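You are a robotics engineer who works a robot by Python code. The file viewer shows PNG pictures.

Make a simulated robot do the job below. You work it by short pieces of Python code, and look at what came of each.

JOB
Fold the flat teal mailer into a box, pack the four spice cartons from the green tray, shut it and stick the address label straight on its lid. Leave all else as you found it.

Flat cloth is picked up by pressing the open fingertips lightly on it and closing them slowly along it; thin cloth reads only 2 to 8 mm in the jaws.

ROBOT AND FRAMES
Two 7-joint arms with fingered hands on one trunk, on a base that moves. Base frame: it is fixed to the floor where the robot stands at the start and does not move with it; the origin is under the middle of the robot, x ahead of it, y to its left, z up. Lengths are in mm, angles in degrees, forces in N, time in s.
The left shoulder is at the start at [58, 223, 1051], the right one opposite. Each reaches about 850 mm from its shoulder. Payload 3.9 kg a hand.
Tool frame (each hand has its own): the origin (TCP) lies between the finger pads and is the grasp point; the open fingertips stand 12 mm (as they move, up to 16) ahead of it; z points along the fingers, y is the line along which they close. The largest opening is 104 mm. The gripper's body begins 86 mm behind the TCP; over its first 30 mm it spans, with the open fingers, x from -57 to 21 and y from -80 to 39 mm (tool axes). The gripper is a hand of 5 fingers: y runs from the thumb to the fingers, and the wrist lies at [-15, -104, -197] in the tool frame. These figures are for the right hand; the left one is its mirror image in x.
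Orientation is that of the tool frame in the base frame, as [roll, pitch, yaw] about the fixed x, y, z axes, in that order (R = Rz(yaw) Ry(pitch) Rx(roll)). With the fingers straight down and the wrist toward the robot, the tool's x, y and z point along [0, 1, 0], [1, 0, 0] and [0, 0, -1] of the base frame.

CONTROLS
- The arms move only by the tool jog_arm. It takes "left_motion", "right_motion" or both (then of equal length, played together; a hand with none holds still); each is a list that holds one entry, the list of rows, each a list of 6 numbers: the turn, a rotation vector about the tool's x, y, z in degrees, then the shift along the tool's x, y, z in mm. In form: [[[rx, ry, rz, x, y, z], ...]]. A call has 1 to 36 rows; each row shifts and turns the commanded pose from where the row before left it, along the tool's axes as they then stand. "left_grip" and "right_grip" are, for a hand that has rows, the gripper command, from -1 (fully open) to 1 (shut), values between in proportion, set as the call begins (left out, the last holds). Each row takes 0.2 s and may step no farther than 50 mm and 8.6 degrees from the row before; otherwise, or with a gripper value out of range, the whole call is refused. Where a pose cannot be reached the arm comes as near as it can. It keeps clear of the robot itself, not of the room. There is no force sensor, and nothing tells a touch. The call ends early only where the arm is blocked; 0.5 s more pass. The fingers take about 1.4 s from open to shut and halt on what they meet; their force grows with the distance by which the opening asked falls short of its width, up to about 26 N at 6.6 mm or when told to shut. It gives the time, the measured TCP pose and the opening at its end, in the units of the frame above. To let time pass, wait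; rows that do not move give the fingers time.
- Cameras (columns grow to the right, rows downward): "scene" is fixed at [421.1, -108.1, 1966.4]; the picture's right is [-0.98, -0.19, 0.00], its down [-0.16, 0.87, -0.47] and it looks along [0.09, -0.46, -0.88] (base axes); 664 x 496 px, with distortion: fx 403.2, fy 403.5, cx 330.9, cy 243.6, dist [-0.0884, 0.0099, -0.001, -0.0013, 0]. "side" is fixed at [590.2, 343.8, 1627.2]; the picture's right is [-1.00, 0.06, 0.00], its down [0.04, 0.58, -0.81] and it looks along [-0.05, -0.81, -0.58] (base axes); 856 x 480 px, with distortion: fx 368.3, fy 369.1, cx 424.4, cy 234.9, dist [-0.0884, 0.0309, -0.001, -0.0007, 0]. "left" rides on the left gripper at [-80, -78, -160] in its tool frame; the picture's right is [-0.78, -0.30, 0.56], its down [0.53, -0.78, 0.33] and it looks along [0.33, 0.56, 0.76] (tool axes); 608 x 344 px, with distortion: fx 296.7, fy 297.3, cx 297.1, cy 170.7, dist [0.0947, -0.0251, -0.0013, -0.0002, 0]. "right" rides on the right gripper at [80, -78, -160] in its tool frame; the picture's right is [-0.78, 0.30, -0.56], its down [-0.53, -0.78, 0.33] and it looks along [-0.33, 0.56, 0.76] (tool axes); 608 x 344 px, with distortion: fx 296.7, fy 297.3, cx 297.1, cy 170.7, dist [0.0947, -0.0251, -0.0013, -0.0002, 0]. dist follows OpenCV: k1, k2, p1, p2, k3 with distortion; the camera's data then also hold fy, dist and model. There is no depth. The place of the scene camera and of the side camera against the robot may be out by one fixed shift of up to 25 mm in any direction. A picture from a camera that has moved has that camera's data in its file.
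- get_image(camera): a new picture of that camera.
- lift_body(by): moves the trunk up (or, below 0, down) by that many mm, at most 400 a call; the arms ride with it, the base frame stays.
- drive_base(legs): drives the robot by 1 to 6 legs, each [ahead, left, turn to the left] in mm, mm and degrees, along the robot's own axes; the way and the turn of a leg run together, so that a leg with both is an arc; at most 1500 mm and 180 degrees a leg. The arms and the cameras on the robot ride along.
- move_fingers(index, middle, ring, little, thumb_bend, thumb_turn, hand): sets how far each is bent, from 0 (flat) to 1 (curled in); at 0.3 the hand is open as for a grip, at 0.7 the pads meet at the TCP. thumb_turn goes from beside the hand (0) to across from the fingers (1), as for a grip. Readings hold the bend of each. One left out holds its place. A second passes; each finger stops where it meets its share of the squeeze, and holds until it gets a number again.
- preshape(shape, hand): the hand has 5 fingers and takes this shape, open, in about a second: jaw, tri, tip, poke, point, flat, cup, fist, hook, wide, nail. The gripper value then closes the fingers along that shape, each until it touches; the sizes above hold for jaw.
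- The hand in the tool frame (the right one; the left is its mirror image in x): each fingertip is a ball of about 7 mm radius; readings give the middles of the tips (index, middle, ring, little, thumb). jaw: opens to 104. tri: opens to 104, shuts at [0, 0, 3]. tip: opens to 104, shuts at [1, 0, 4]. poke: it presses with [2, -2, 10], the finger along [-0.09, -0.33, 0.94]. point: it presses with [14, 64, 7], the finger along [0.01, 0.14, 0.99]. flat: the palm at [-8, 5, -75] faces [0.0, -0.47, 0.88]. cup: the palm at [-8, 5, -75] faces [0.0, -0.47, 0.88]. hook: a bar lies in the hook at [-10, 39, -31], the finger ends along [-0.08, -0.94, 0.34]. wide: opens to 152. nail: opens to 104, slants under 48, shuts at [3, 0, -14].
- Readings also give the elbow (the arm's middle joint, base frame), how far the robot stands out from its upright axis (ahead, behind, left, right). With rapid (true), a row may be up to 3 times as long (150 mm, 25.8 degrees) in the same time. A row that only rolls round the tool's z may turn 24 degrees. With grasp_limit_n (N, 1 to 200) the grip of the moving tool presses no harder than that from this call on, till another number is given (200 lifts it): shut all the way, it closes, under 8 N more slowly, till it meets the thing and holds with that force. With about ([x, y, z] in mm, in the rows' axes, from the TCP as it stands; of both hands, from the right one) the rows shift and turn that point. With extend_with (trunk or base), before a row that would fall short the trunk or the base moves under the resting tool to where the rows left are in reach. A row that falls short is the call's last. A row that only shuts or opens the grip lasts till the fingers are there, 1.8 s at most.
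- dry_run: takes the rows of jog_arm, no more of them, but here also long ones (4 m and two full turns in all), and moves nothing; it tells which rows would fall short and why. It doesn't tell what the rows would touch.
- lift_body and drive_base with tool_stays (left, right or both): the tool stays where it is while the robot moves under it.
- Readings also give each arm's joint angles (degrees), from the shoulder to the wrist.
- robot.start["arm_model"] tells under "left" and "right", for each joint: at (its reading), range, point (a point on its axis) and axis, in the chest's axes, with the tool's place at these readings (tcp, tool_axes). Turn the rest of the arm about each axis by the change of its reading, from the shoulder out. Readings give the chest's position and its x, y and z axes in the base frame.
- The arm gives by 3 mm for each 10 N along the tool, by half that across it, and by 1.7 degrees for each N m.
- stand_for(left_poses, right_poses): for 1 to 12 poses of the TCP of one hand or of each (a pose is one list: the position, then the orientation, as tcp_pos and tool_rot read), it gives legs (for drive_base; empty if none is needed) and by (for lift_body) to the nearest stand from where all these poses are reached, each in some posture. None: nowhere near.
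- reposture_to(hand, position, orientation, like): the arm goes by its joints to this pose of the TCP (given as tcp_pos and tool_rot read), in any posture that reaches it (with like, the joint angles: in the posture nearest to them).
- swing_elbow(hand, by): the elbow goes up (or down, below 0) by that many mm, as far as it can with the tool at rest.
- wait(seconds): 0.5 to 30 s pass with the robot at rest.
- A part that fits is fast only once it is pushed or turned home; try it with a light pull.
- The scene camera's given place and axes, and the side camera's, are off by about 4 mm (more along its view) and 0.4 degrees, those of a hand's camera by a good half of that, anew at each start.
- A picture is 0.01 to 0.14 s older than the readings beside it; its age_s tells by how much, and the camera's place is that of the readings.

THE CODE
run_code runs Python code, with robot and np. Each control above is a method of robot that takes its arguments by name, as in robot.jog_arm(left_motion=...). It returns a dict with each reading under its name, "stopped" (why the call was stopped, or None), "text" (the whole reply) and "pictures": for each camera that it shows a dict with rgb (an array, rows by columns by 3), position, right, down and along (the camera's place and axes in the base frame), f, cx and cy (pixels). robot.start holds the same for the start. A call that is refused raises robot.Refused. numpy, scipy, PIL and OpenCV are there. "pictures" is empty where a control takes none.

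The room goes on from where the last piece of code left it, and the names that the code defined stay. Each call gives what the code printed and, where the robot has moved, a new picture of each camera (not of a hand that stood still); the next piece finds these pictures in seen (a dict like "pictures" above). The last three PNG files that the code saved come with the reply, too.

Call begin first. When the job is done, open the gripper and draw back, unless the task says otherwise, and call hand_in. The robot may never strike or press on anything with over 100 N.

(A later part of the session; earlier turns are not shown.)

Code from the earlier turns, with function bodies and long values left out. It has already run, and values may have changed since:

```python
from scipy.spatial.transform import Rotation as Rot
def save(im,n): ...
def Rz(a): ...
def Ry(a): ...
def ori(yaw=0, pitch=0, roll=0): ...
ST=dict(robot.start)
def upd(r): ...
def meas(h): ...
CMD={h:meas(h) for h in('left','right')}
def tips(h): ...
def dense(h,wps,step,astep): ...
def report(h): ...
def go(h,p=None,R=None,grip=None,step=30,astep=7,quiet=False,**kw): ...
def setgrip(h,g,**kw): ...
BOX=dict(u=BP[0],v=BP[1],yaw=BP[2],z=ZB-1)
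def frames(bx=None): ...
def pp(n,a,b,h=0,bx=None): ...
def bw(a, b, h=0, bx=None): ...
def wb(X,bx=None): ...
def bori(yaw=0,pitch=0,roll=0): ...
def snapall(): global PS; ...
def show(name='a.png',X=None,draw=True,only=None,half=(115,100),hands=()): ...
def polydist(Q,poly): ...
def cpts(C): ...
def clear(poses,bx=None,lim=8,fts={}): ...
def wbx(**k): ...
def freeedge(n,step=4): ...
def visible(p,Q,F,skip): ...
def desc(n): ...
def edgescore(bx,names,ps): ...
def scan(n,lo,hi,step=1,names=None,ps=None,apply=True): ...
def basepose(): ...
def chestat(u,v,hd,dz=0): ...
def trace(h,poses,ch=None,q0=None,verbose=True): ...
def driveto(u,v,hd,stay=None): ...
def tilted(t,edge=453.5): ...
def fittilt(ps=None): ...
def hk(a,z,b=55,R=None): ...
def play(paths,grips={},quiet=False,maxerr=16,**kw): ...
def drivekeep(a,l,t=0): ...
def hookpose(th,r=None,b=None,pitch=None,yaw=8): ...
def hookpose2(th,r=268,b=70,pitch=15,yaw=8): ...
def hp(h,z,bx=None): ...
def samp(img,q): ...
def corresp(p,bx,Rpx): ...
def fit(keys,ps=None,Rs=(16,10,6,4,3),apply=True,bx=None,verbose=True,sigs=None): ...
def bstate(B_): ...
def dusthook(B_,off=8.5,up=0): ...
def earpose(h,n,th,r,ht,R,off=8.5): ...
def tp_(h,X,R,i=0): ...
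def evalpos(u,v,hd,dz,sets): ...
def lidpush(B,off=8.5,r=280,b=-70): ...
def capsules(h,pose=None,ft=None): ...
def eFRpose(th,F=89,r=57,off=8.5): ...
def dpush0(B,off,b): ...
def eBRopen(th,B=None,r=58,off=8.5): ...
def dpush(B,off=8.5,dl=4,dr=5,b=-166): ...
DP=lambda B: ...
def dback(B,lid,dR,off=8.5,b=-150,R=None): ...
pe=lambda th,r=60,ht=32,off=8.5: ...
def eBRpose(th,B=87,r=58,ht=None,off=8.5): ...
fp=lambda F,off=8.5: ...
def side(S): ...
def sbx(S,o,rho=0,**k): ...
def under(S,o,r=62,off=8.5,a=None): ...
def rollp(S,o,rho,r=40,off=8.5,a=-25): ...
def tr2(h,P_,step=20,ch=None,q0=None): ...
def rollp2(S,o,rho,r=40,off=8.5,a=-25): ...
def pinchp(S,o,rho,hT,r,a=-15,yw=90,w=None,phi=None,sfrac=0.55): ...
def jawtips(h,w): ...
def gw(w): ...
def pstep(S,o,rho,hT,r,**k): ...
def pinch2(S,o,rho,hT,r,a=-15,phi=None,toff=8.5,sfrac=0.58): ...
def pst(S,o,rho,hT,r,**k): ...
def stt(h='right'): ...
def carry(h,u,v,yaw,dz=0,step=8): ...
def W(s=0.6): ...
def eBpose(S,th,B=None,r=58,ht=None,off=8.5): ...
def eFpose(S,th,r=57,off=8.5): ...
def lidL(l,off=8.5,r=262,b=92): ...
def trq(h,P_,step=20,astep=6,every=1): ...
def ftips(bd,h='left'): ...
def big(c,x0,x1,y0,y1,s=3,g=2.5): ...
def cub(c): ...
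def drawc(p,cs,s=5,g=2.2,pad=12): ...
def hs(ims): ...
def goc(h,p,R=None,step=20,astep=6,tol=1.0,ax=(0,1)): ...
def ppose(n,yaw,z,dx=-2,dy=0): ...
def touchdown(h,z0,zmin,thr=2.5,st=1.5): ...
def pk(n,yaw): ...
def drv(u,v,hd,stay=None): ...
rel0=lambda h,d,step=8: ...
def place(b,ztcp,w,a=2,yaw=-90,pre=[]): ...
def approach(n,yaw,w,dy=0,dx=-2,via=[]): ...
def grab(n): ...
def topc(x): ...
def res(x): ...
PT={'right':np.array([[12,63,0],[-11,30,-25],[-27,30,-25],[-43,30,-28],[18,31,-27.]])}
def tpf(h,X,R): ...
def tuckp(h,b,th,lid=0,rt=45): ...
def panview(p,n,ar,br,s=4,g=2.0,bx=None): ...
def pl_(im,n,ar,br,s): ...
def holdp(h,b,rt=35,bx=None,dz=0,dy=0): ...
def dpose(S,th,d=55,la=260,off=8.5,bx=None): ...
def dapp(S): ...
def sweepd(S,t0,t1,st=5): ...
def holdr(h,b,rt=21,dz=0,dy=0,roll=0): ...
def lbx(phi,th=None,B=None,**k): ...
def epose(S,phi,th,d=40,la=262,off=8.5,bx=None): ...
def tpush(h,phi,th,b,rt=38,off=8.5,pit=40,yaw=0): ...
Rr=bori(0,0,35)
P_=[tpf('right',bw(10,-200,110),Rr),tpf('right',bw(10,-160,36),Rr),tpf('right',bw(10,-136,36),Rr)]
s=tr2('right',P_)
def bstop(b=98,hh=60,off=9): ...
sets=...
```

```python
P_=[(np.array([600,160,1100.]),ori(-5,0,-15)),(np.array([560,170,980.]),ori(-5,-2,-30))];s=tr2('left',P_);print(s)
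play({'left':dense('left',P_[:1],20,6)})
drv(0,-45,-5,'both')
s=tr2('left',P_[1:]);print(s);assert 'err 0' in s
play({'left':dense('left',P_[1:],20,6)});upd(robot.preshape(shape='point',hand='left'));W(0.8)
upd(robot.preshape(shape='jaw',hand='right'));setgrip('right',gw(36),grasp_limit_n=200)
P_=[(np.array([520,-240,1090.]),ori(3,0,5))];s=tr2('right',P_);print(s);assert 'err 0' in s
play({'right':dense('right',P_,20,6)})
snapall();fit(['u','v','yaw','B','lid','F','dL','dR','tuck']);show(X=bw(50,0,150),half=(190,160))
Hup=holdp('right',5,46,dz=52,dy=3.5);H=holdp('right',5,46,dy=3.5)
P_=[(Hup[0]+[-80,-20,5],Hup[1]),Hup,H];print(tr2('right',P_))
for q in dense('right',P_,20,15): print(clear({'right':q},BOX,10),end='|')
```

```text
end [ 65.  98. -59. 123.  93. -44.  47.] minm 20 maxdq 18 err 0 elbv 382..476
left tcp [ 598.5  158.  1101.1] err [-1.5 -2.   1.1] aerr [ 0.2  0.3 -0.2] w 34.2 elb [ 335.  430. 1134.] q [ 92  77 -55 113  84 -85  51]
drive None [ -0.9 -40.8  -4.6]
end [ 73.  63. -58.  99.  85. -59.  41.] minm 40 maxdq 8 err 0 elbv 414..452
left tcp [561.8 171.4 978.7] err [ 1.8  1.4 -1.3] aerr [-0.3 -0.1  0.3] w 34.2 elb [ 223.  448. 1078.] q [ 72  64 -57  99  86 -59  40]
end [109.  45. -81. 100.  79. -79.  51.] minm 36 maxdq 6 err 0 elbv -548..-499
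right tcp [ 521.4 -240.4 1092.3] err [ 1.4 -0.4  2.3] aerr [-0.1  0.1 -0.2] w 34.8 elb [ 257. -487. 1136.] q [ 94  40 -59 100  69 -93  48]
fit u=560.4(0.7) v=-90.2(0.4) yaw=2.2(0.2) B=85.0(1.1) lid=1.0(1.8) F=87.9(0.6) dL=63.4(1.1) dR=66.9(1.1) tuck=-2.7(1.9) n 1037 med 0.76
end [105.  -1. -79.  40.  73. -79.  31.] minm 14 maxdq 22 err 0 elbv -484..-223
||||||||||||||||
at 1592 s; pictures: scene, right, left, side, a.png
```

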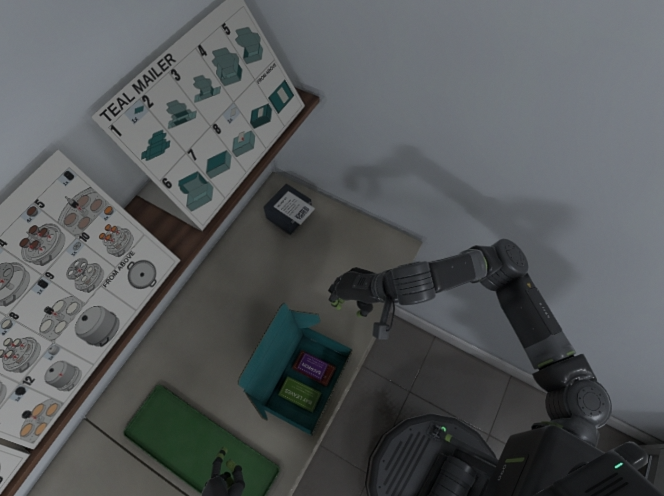

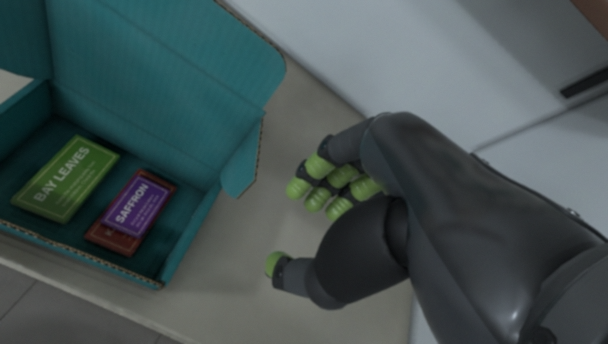

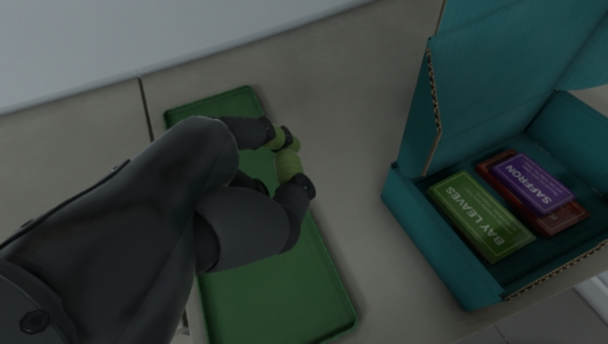

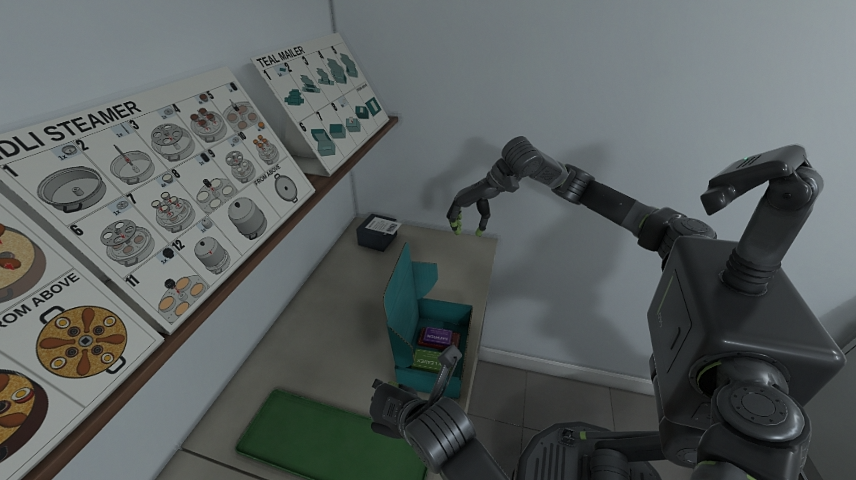

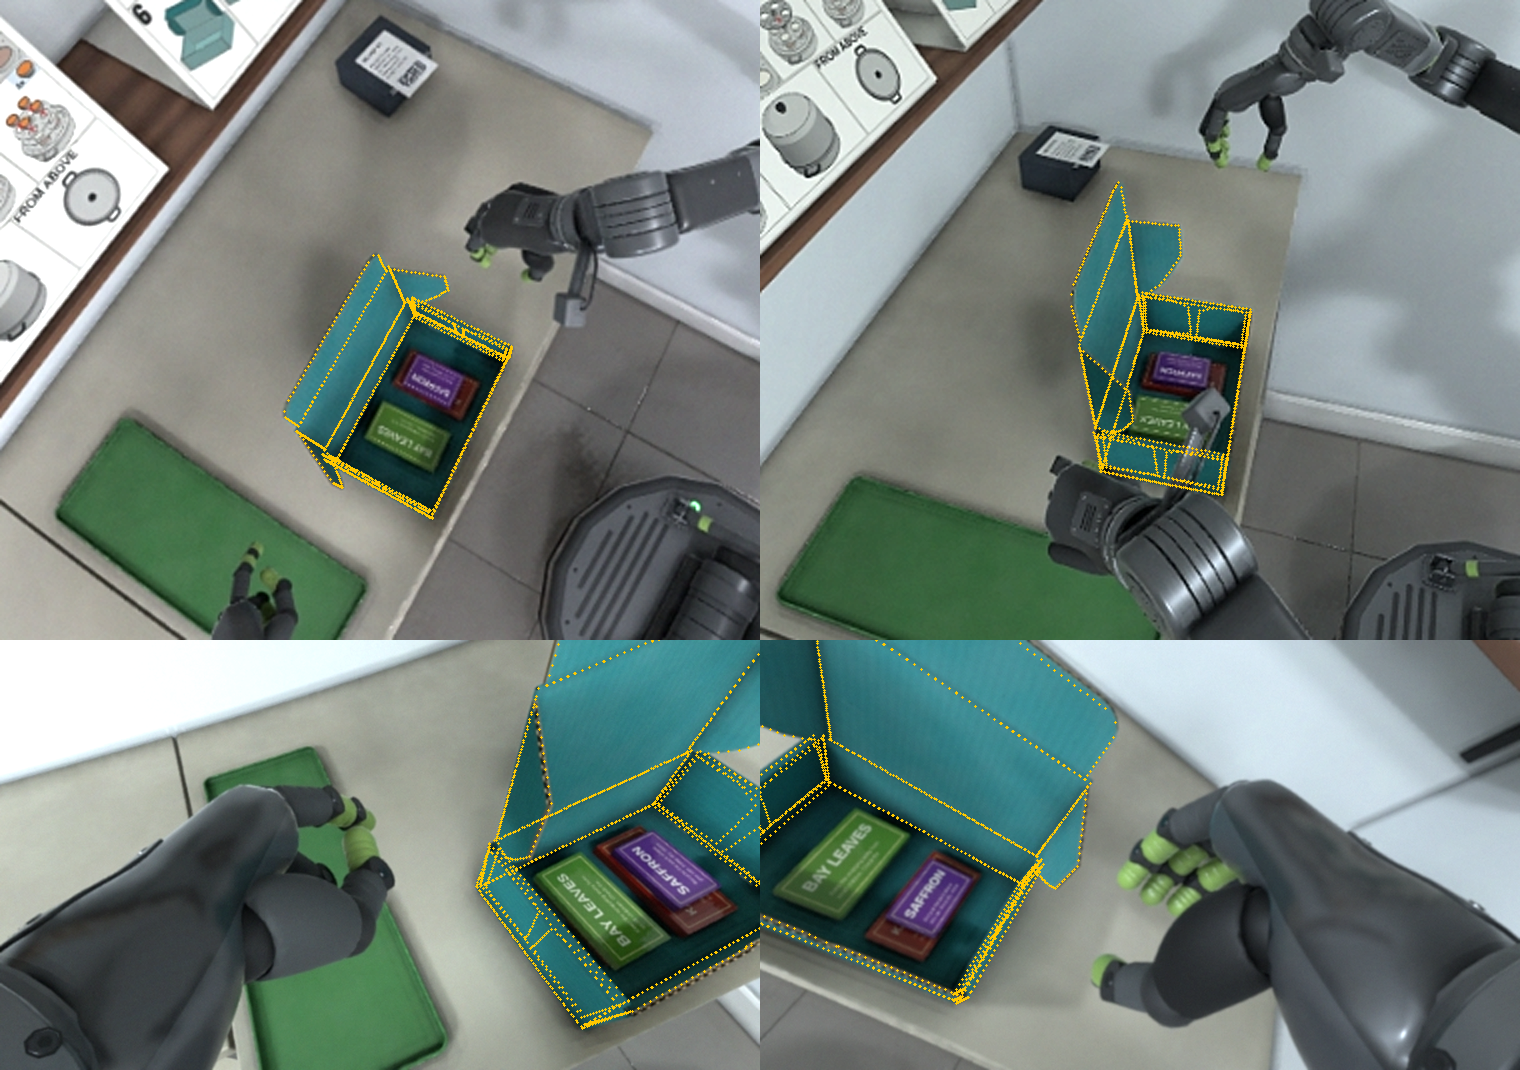

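```python
Hup=holdp('right',-8,46,dz=50,dy=3.5);H=holdp('right',-8,46,dy=3.5)
P_=[(Hup[0]+[-80,-20,3],Hup[1]),Hup];s=tr2('right',P_+[H]);print(s);assert 'err 0' in s
play({'right':dense('right',P_,20,6)});goc('right',*H,step=10)
setgrip('right',1,grasp_limit_n=200);W(0.5)
snapall();fit(['u','v','yaw','lid','tuck'],Rs=(10,8,6,4,3))
TB=dict(BOX);R_,t_=frames()['tuck'];loc=R_.T@(CMD['right'][0]+CMD['right'][1]@[0,0,3]-t_);Rloc=R_.T@CMD['right'][1];print(loc)
def tk(th,lid,lead=0):
    b=dict(TB);b.update(tuck=th,lid=lid);R_,t_=frames(b)['tuck']
    Ax=Rz(b['yaw'])@Ry(-lead)@Rz(-b['yaw']);R=Ax@R_@Rloc
    return (R_@np.array([loc[0],loc[1],loc[2]])+t_-R@[0,0,3],R)
print([np.round(tk(0,0,l)[1][:,2],2) for l in (0,15)],np.round(tk(40,0)[1][:,2],2))
seq=[(3,4,6),(7,8,12),(12,8,14),(18,6,14),(24,4,12),(30,2,10),(36,0,8)]
full=seq+[(45,-2,4),(55,-5,0),(65,-7,-4),(75,-9,-8),(85,-11,-11),(95,-13,-14),(102,-14,-16)]
s=tr2('right',[tk(*x) for x in full]);print(s);assert 'err 0' in s
play({'right':dense('right',[tk(*x) for x in seq],6,3)})
BOX.update(tuck=30,lid=2)
snapall();fit(['u','v','yaw','lid','tuck'],Rs=(14,10,6,4,3));show(X=bw(50,0,200),half=(170,150))
```

```text
end [105.   1. -79.  42.  73. -79.  31.] minm 17 maxdq 22 err 0 elbv -484..-240
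right tcp [ 667.5  -92.5 1107.2] err [ 2.3  1.6 -0.4] aerr [-0.   0.1 -0.2] w 34.8 elb [ 327. -237. 1213.] q [107  -6 -67  27  64 -83  22]
fit u=559.8(0.7) v=-67.8(0.6) yaw=-8.3(0.5) lid=-0.0(0.8) tuck=-133.2(1.6) n 641 med 1.28
[272.1 -12.   35.4]
[array([ 0.8, -0.1,  0.6]), array([ 0.6, -0.1,  0.8])] [ 0.2 -0.1  1. ]
end [  68.    3. -113.   19. -135. -109.   98.] minm 3 maxdq 22 err 169 elbv -365..-195
Traceback (most recent call last):
  File "code239", line 14, in <module>
    s=tr2('right',[tk(*x) for x in full]);print(s);assert 'err 0' in s
                                                          ^^^^^^^^^^^^
AssertionError
at 1600 s; pictures: scene, right, side
```

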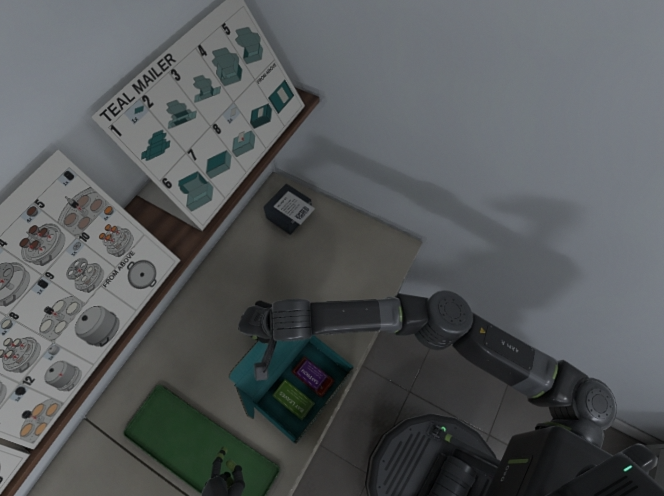

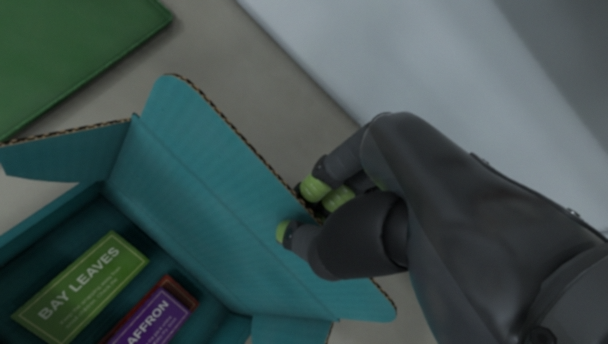

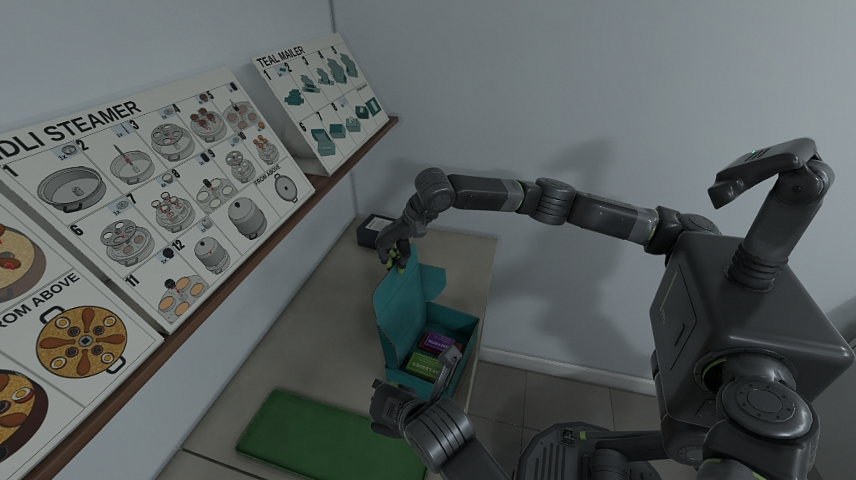

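```python
BOX.update(tuck=-2,lid=1,u=560,v=-68,yaw=-9)
fit(['u','v','yaw'],Rs=(16,10,6,4,3));fit(['u','v','yaw','lid','B'],Rs=(6,4,3));fit(['tuck','dL','dR'],Rs=(5,4,3));show(X=bw(50,0,150),half=(190,160));print(ST['right_fingertips'])
```

```text
fit u=560.3(0.5) v=-67.7(0.5) yaw=-10.0(0.3) n 790 med 1.2
fit u=559.4(0.4) v=-67.7(0.4) yaw=-10.0(0.2) lid=-2.7(1.5) B=86.1(1.1) n 823 med 1.09
fit tuck=-2.6(0.9) dL=64.0(1.1) dR=66.0(3.3) n 811 med 1.02
[[4.0, 6.7, 4.2], [-12.2, 3.9, 3.5], [-27.7, -0.3, -0.1], [-43.2, 3.2, -11.9], [1.8, -5.0, 1.5]]
at 1600 s; pictures: a.png
```

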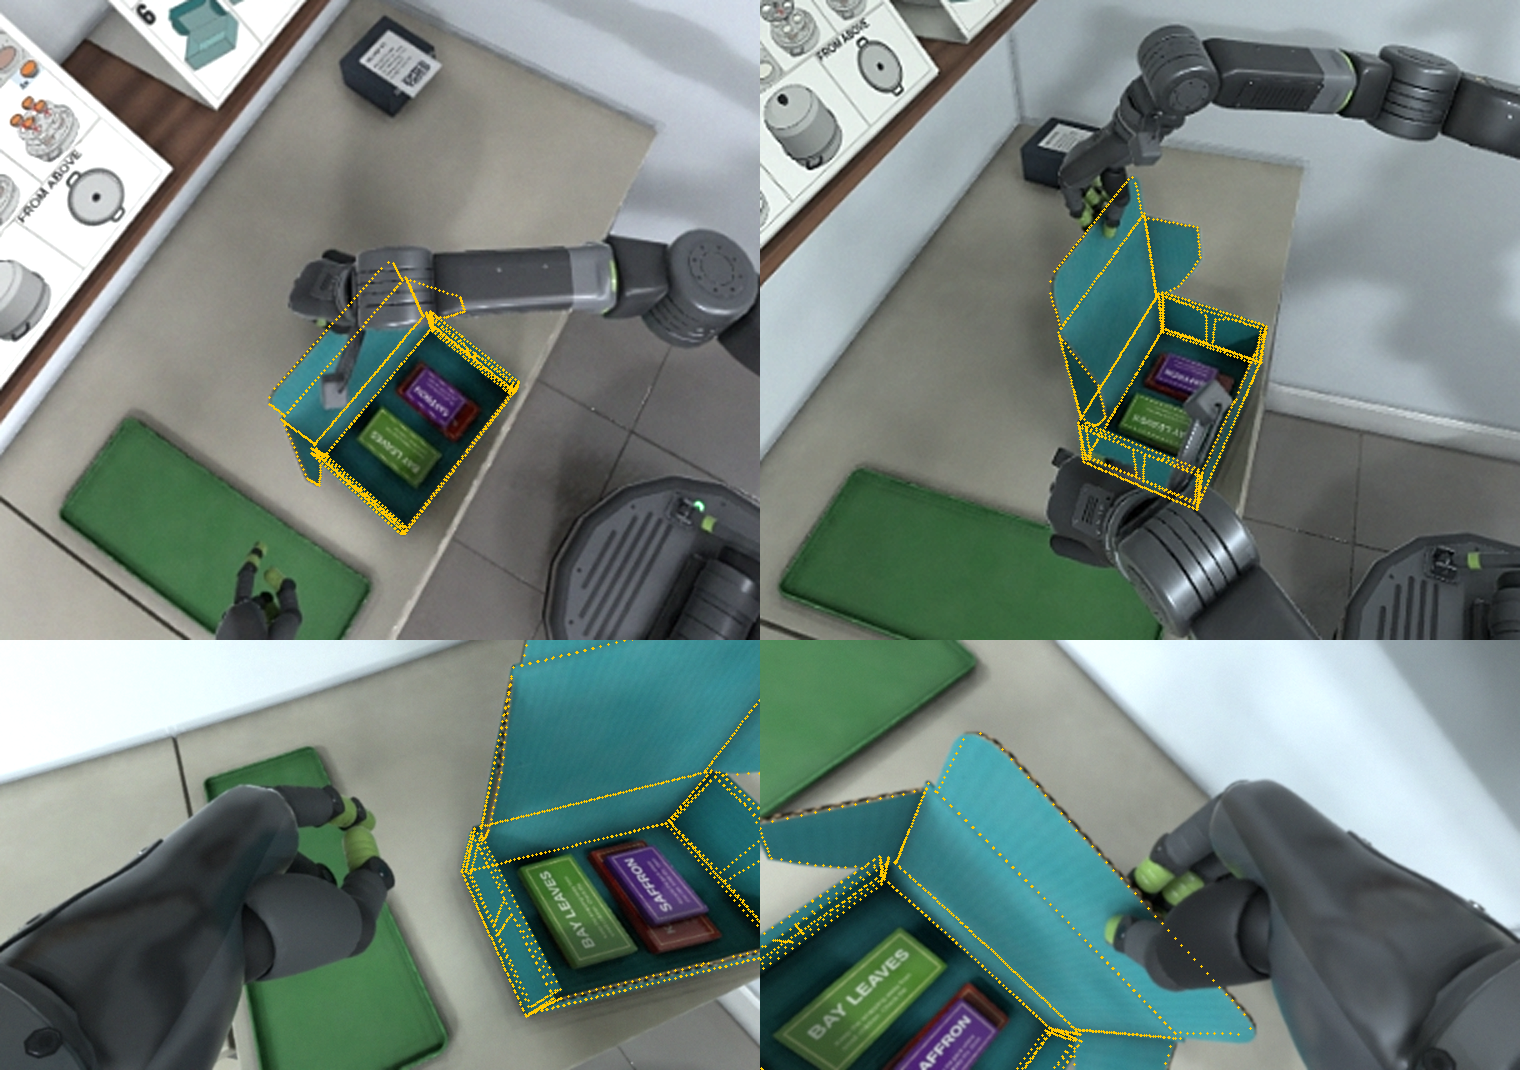

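```python
p,R=CMD['right'];go('right',p,Rz(10)@R,astep=1.5);W(0.4)
BOX.update(u=560,v=-84,yaw=-1)
snapall();fit(['u','v','yaw'],Rs=(16,10,6,4,3));fit(['u','v','yaw','lid'],Rs=(6,4,3));fit(['tuck'],Rs=(4,3))
TB=dict(BOX);R_,t_=frames()['tuck'];loc=R_.T@(CMD['right'][0]+CMD['right'][1]@[0,0,3]-t_);Rloc=R_.T@CMD['right'][1];print(loc)
print([np.round(tk(0,0,l)[1][:,2],2) for l in (0,15)],np.round(tk(40,0)[1][:,2],2))
print(tr2('right',[tk(*x) for x in full]));show(X=bw(50,0,150),half=(190,160))
```

```text
right tcp [ 660.5  -94.5 1058. ] err [ 1.1 -0.2  0.1] aerr [-0.2  0.  -0.1] w 0.0 elb [ 334. -283. 1181.] q [100   1 -72  41  70 -78  19]
fit u=562.3(0.5) v=-84.5(0.5) yaw=0.4(0.3) n 776 med 1.16
fit u=563.9(0.5) v=-84.3(0.4) yaw=-0.6(0.3) lid=-0.6(0.3) n 764 med 0.85
fit tuck=-2.9(0.9) n 761 med 0.88
[347.6  -9.2   3.5]
[array([-0.1, -0. , -1. ]), array([ 0.2, -0. , -1. ])] [ 0.6 -0.  -0.8]
end [ 48.  16. -56.  94. -50. -44.  67.] minm 31 maxdq 15 err 0 elbv -397..-316
at 1602 s; pictures: scene, right, side, a.png
```

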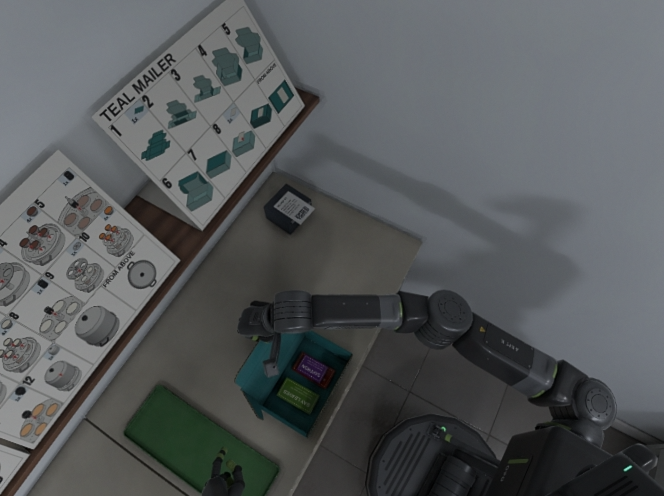

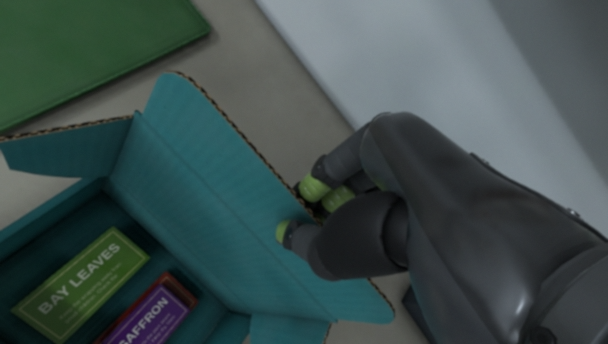

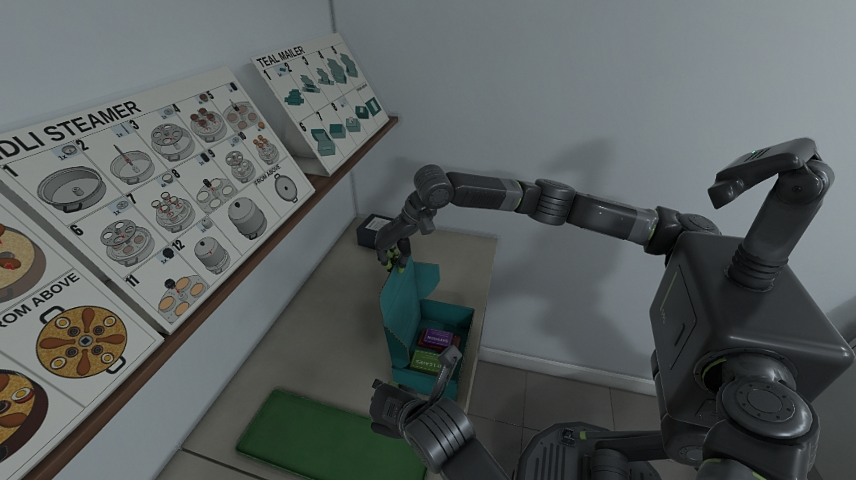

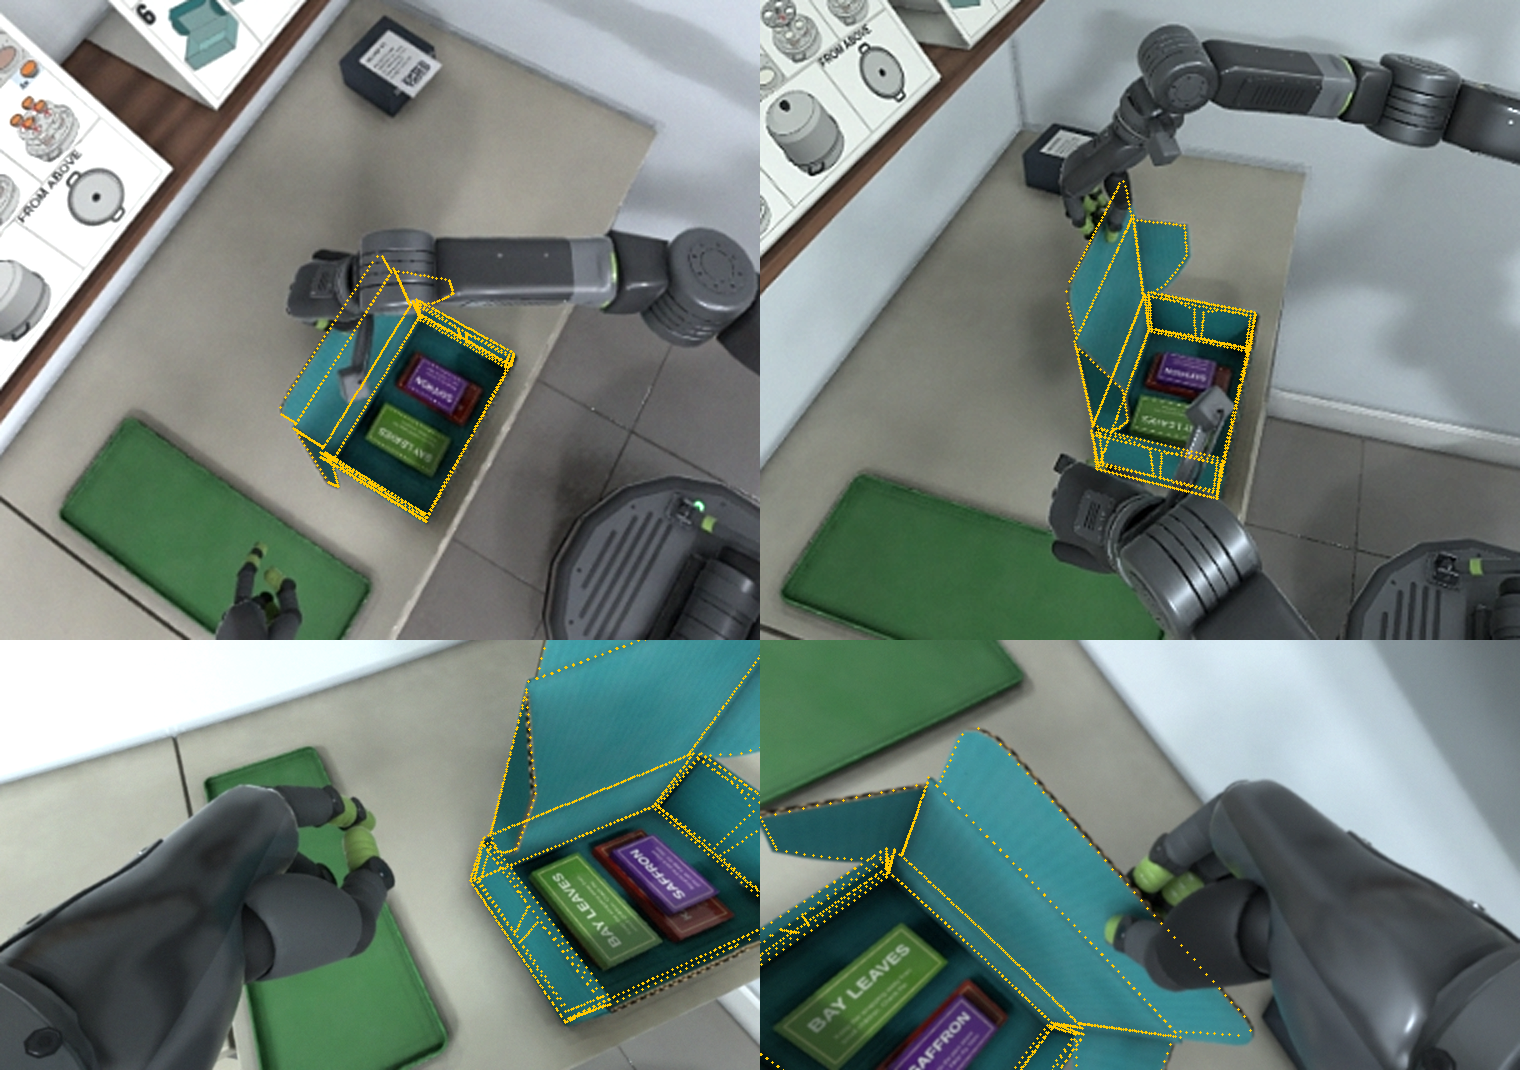

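```python
play({'right':dense('right',[tk(*x) for x in seq],6,3)})
BOX.update(tuck=30,lid=2)
snapall();fit(['u','v','yaw','lid'],Rs=(14,10,6,4,3));scan('tuck',-40,70,4);show(X=bw(50,0,200),half=(170,150))
```

```text
right tcp [ 624.3  -93.5 1052.5] err [-1.7  0.5  4.1] aerr [ 0.2 -0.  -0.2] w 0.0 elb [ 306. -407. 1109.] q [ 87  24 -82 100  12 -66  65]
fit u=567.6(0.6) v=-83.9(0.5) yaw=-0.2(0.3) lid=6.5(0.4) n 626 med 1.03
scan tuck [(16.0, 17.0), (64.0, 9.8), (-40.0, 7.8)]
at 1607 s; pictures: scene, right, side, a.png
```

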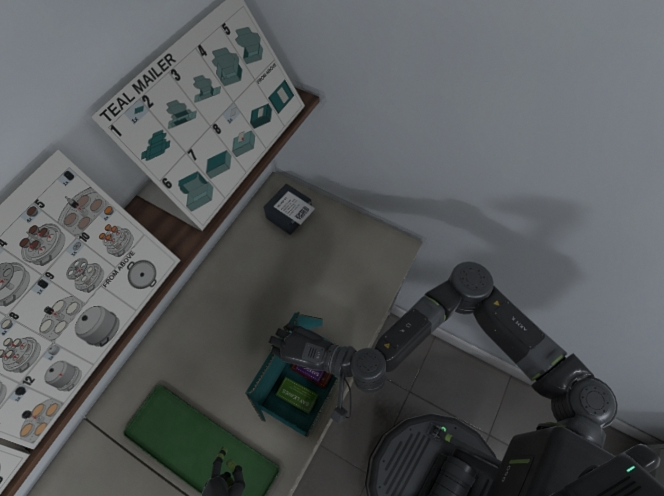

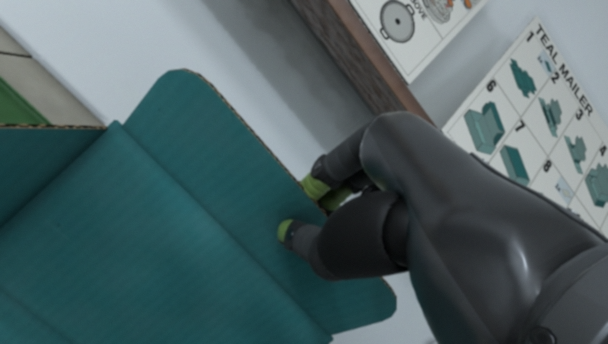

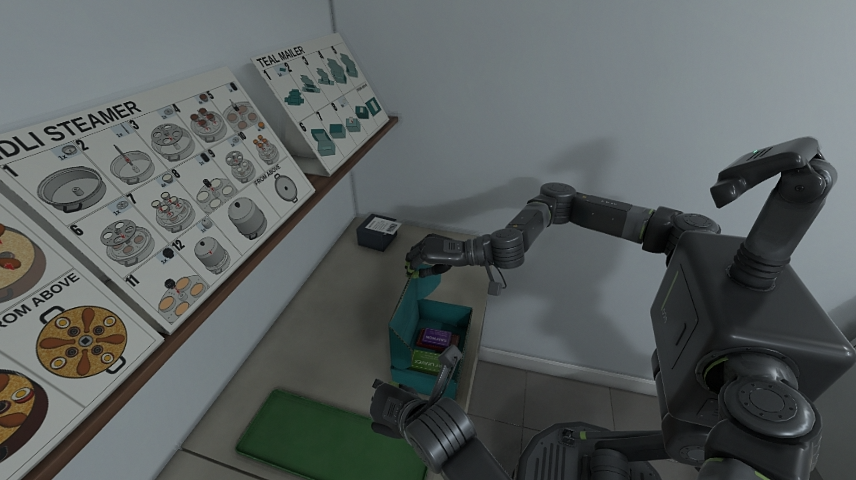

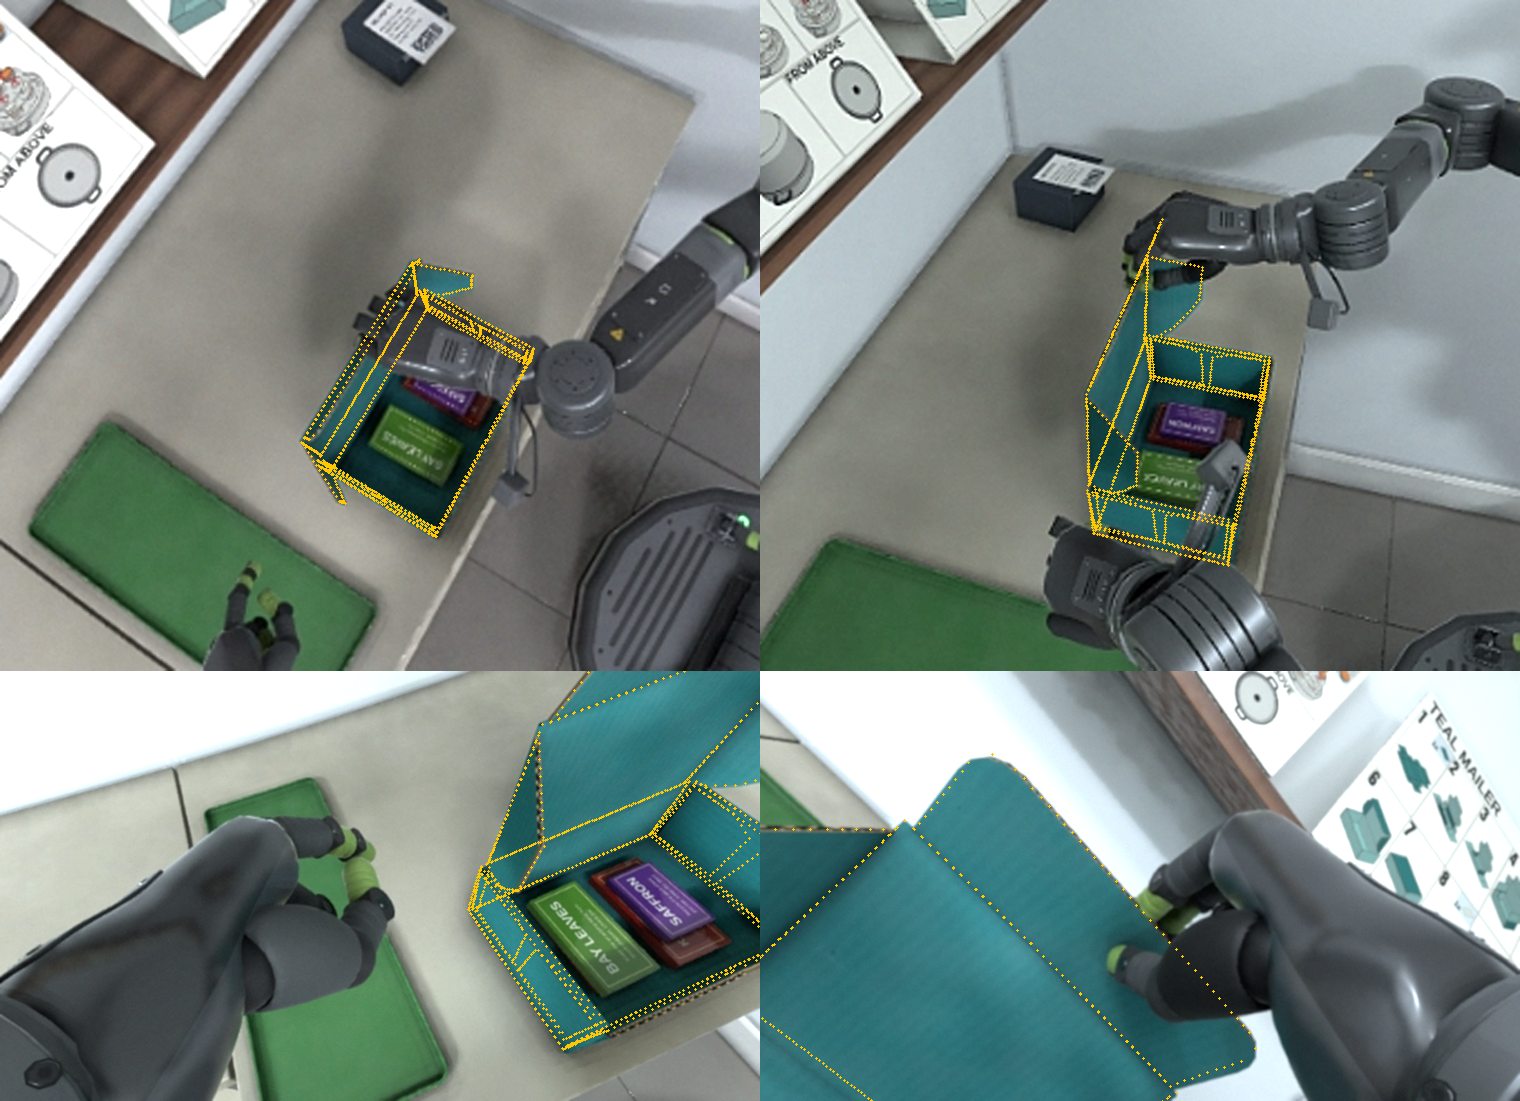

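```python
fit(['u','lid','tuck'],Rs=(5,4,3))
R_,t_=frames()['tuck'];loc2=R_.T@(meas('right')[0]+meas('right')[1]@[0,0,3]-t_);print(loc2)
TB=dict(BOX);loc=np.array([loc2[0],loc[1],loc2[2]])
print(tk(BOX['tuck'],BOX['lid'],20)[0]-CMD['right'][0],Rot.from_matrix(tk(BOX['tuck'],BOX['lid'],20)[1]@CMD['right'][1].T).as_rotvec(degrees=True))
seq2=[(36,2,9),(44,0,5),(52,-2,2),(60,-4,-1)]
s=tr2('right',[tk(*x) for x in seq2]);print(s);assert 'err 0' in s
play({'right':dense('right',[tk(*x) for x in seq2],4,3)})
BOX.update(tuck=52,lid=-2)
snapall();fit(['u','v','yaw','lid'],Rs=(14,10,6,4,3));scan('tuck',0,90,3);fit(['u','lid','tuck'],Rs=(5,4,3));show(X=bw(50,0,200),half=(170,150))
```

```text
fit u=567.8(0.6) lid=6.8(0.4) tuck=17.0(1.5) n 665 med 0.95
[345.4  -9.5   0.3]
[-1.6  0.9  4.1] [0.  0.2 0.4]
end [ 63.  20. -62. 101. -12. -59.  52.] minm 42 maxdq 9 err 0 elbv -399..-380
right tcp [ 630.9  -93.1 1044.5] err [-1.7  0.1  8. ] aerr [-0.1 -0.6  0.1] w 0.0 elb [ 299. -407. 1080.] q [ 82  25 -85 101  -8 -63  73]
fit u=567.7(0.5) v=-85.5(0.5) yaw=1.1(0.3) lid=-2.1(0.3) n 799 med 1.2
scan tuck [(84.0, 18.8), (39.0, 17.1)]
fit u=567.8(0.5) lid=-1.9(0.3) tuck=82.9(3.6) n 732 med 1.07
at 1608 s; pictures: scene, right, side, a.png
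```

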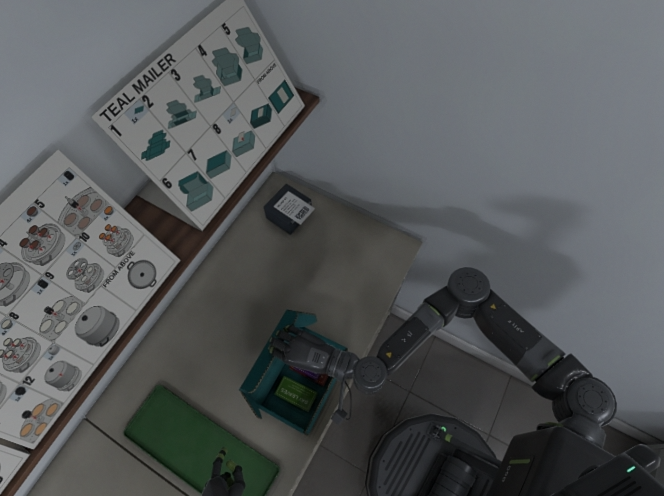

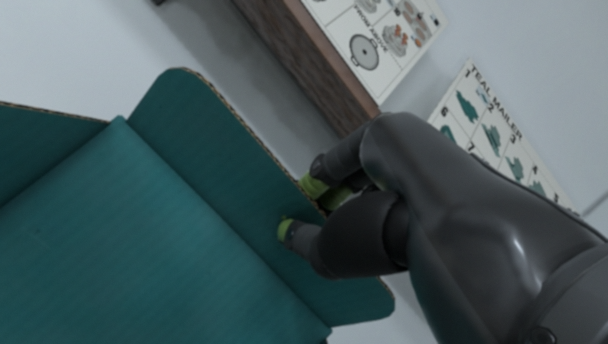

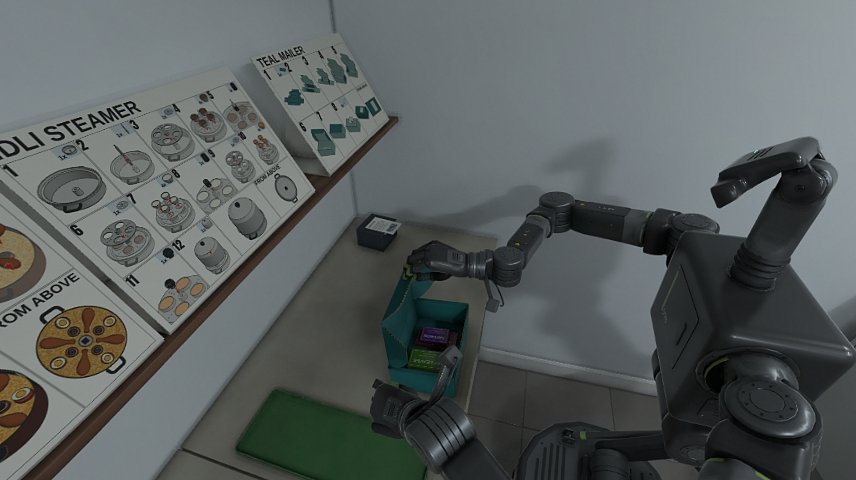

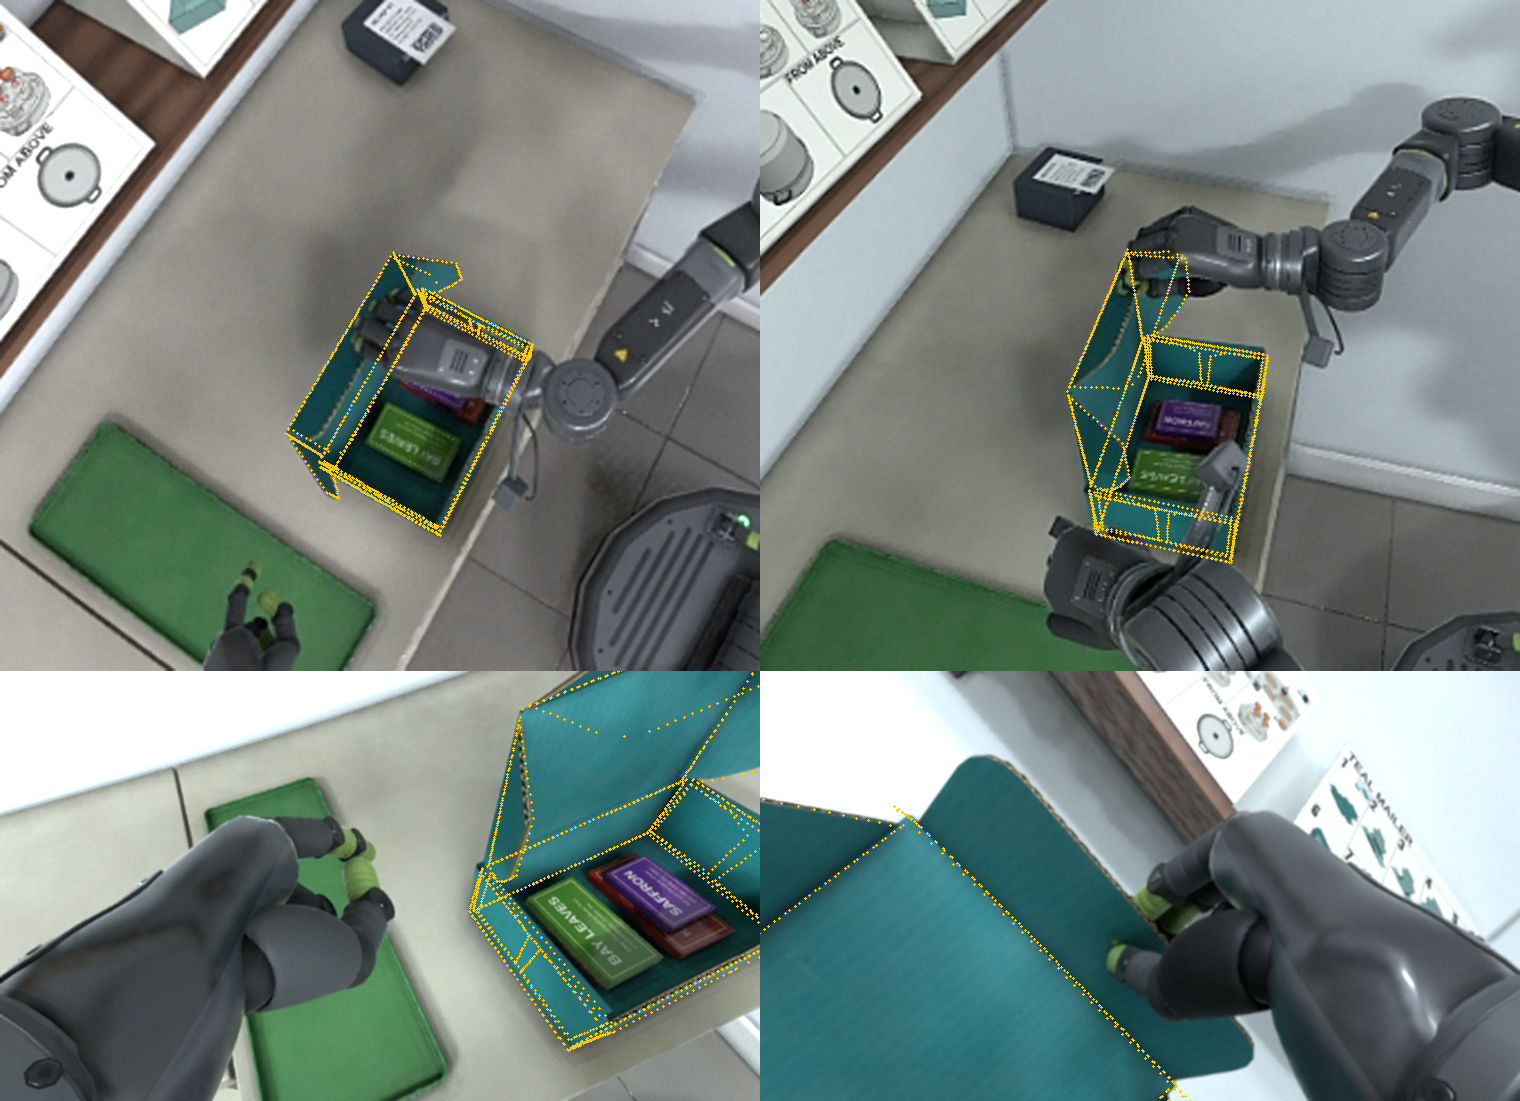

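```python
BOX['tuck']=39
print({k:round(float(v),1) for k,v in BOX.items()})
import inspect
snapall()
for c in PS: save('z_'+c+'.png',PS[c]['rgb']) if False else None
```

```text
{'u': 567.8, 'v': -85.5, 'yaw': 1.1, 'z': 783.9, 'F': 87.9, 'eFL': 90.0, 'eFR': 90.0, 'tp': 0.0, 'B': 86.1, 'lid': -1.9, 'tuck': 39.0, 'dR': 66.0, 'dL': 64.0, 'eBR': 90.0, 'oR': 89.5, 'sR': 90.0, 'iR': 90.0, 'eBL': 90.0, 'oL': 89.5, 'sL': 90.0, 'iL': 90.0}
at 1608 s; pictures: none, as the robot has not moved
```

```python
scan('tuck',20,70,1)
b=fit(['u','v','yaw','B','lid','tuck','F'],Rs=(6,4,3),apply=False)
b2=fit(['u','v','yaw','B','lid','tuck','tp','z'],Rs=(6,4,3),apply=False)
report('right')
show('a.png',X=pp('lid',260,0),half=(130,110))
show('b.png',X=pp('lid',260,0),half=(130,110),draw=False)
```

```text
scan tuck [(40.0, 18.5), (45.0, 17.4), (57.0, 8.3)]
fit u=567.2(0.8) v=-85.3(0.6) yaw=1.1(0.2) B=80.2(1.2) lid=7.2(1.8) tuck=42.5(1.7) F=88.3(0.9) n 829 med 0.9
fit u=565.8(0.5) v=-84.8(0.5) yaw=1.3(0.2) B=80.8(1.2) lid=9.7(1.7) tuck=40.9(1.3) tp=2.3(0.6) z=790.0(1.1) n 921 med 0.8
right tcp [ 630.9  -93.1 1044.5] err [-1.7  0.1  8. ] aerr [-0.1 -0.6  0.1] w 0.0 elb [ 299. -407. 1080.] q [ 82  25 -85 101  -8 -63  73]
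at 1608 s; pictures: a.png, b.png
```

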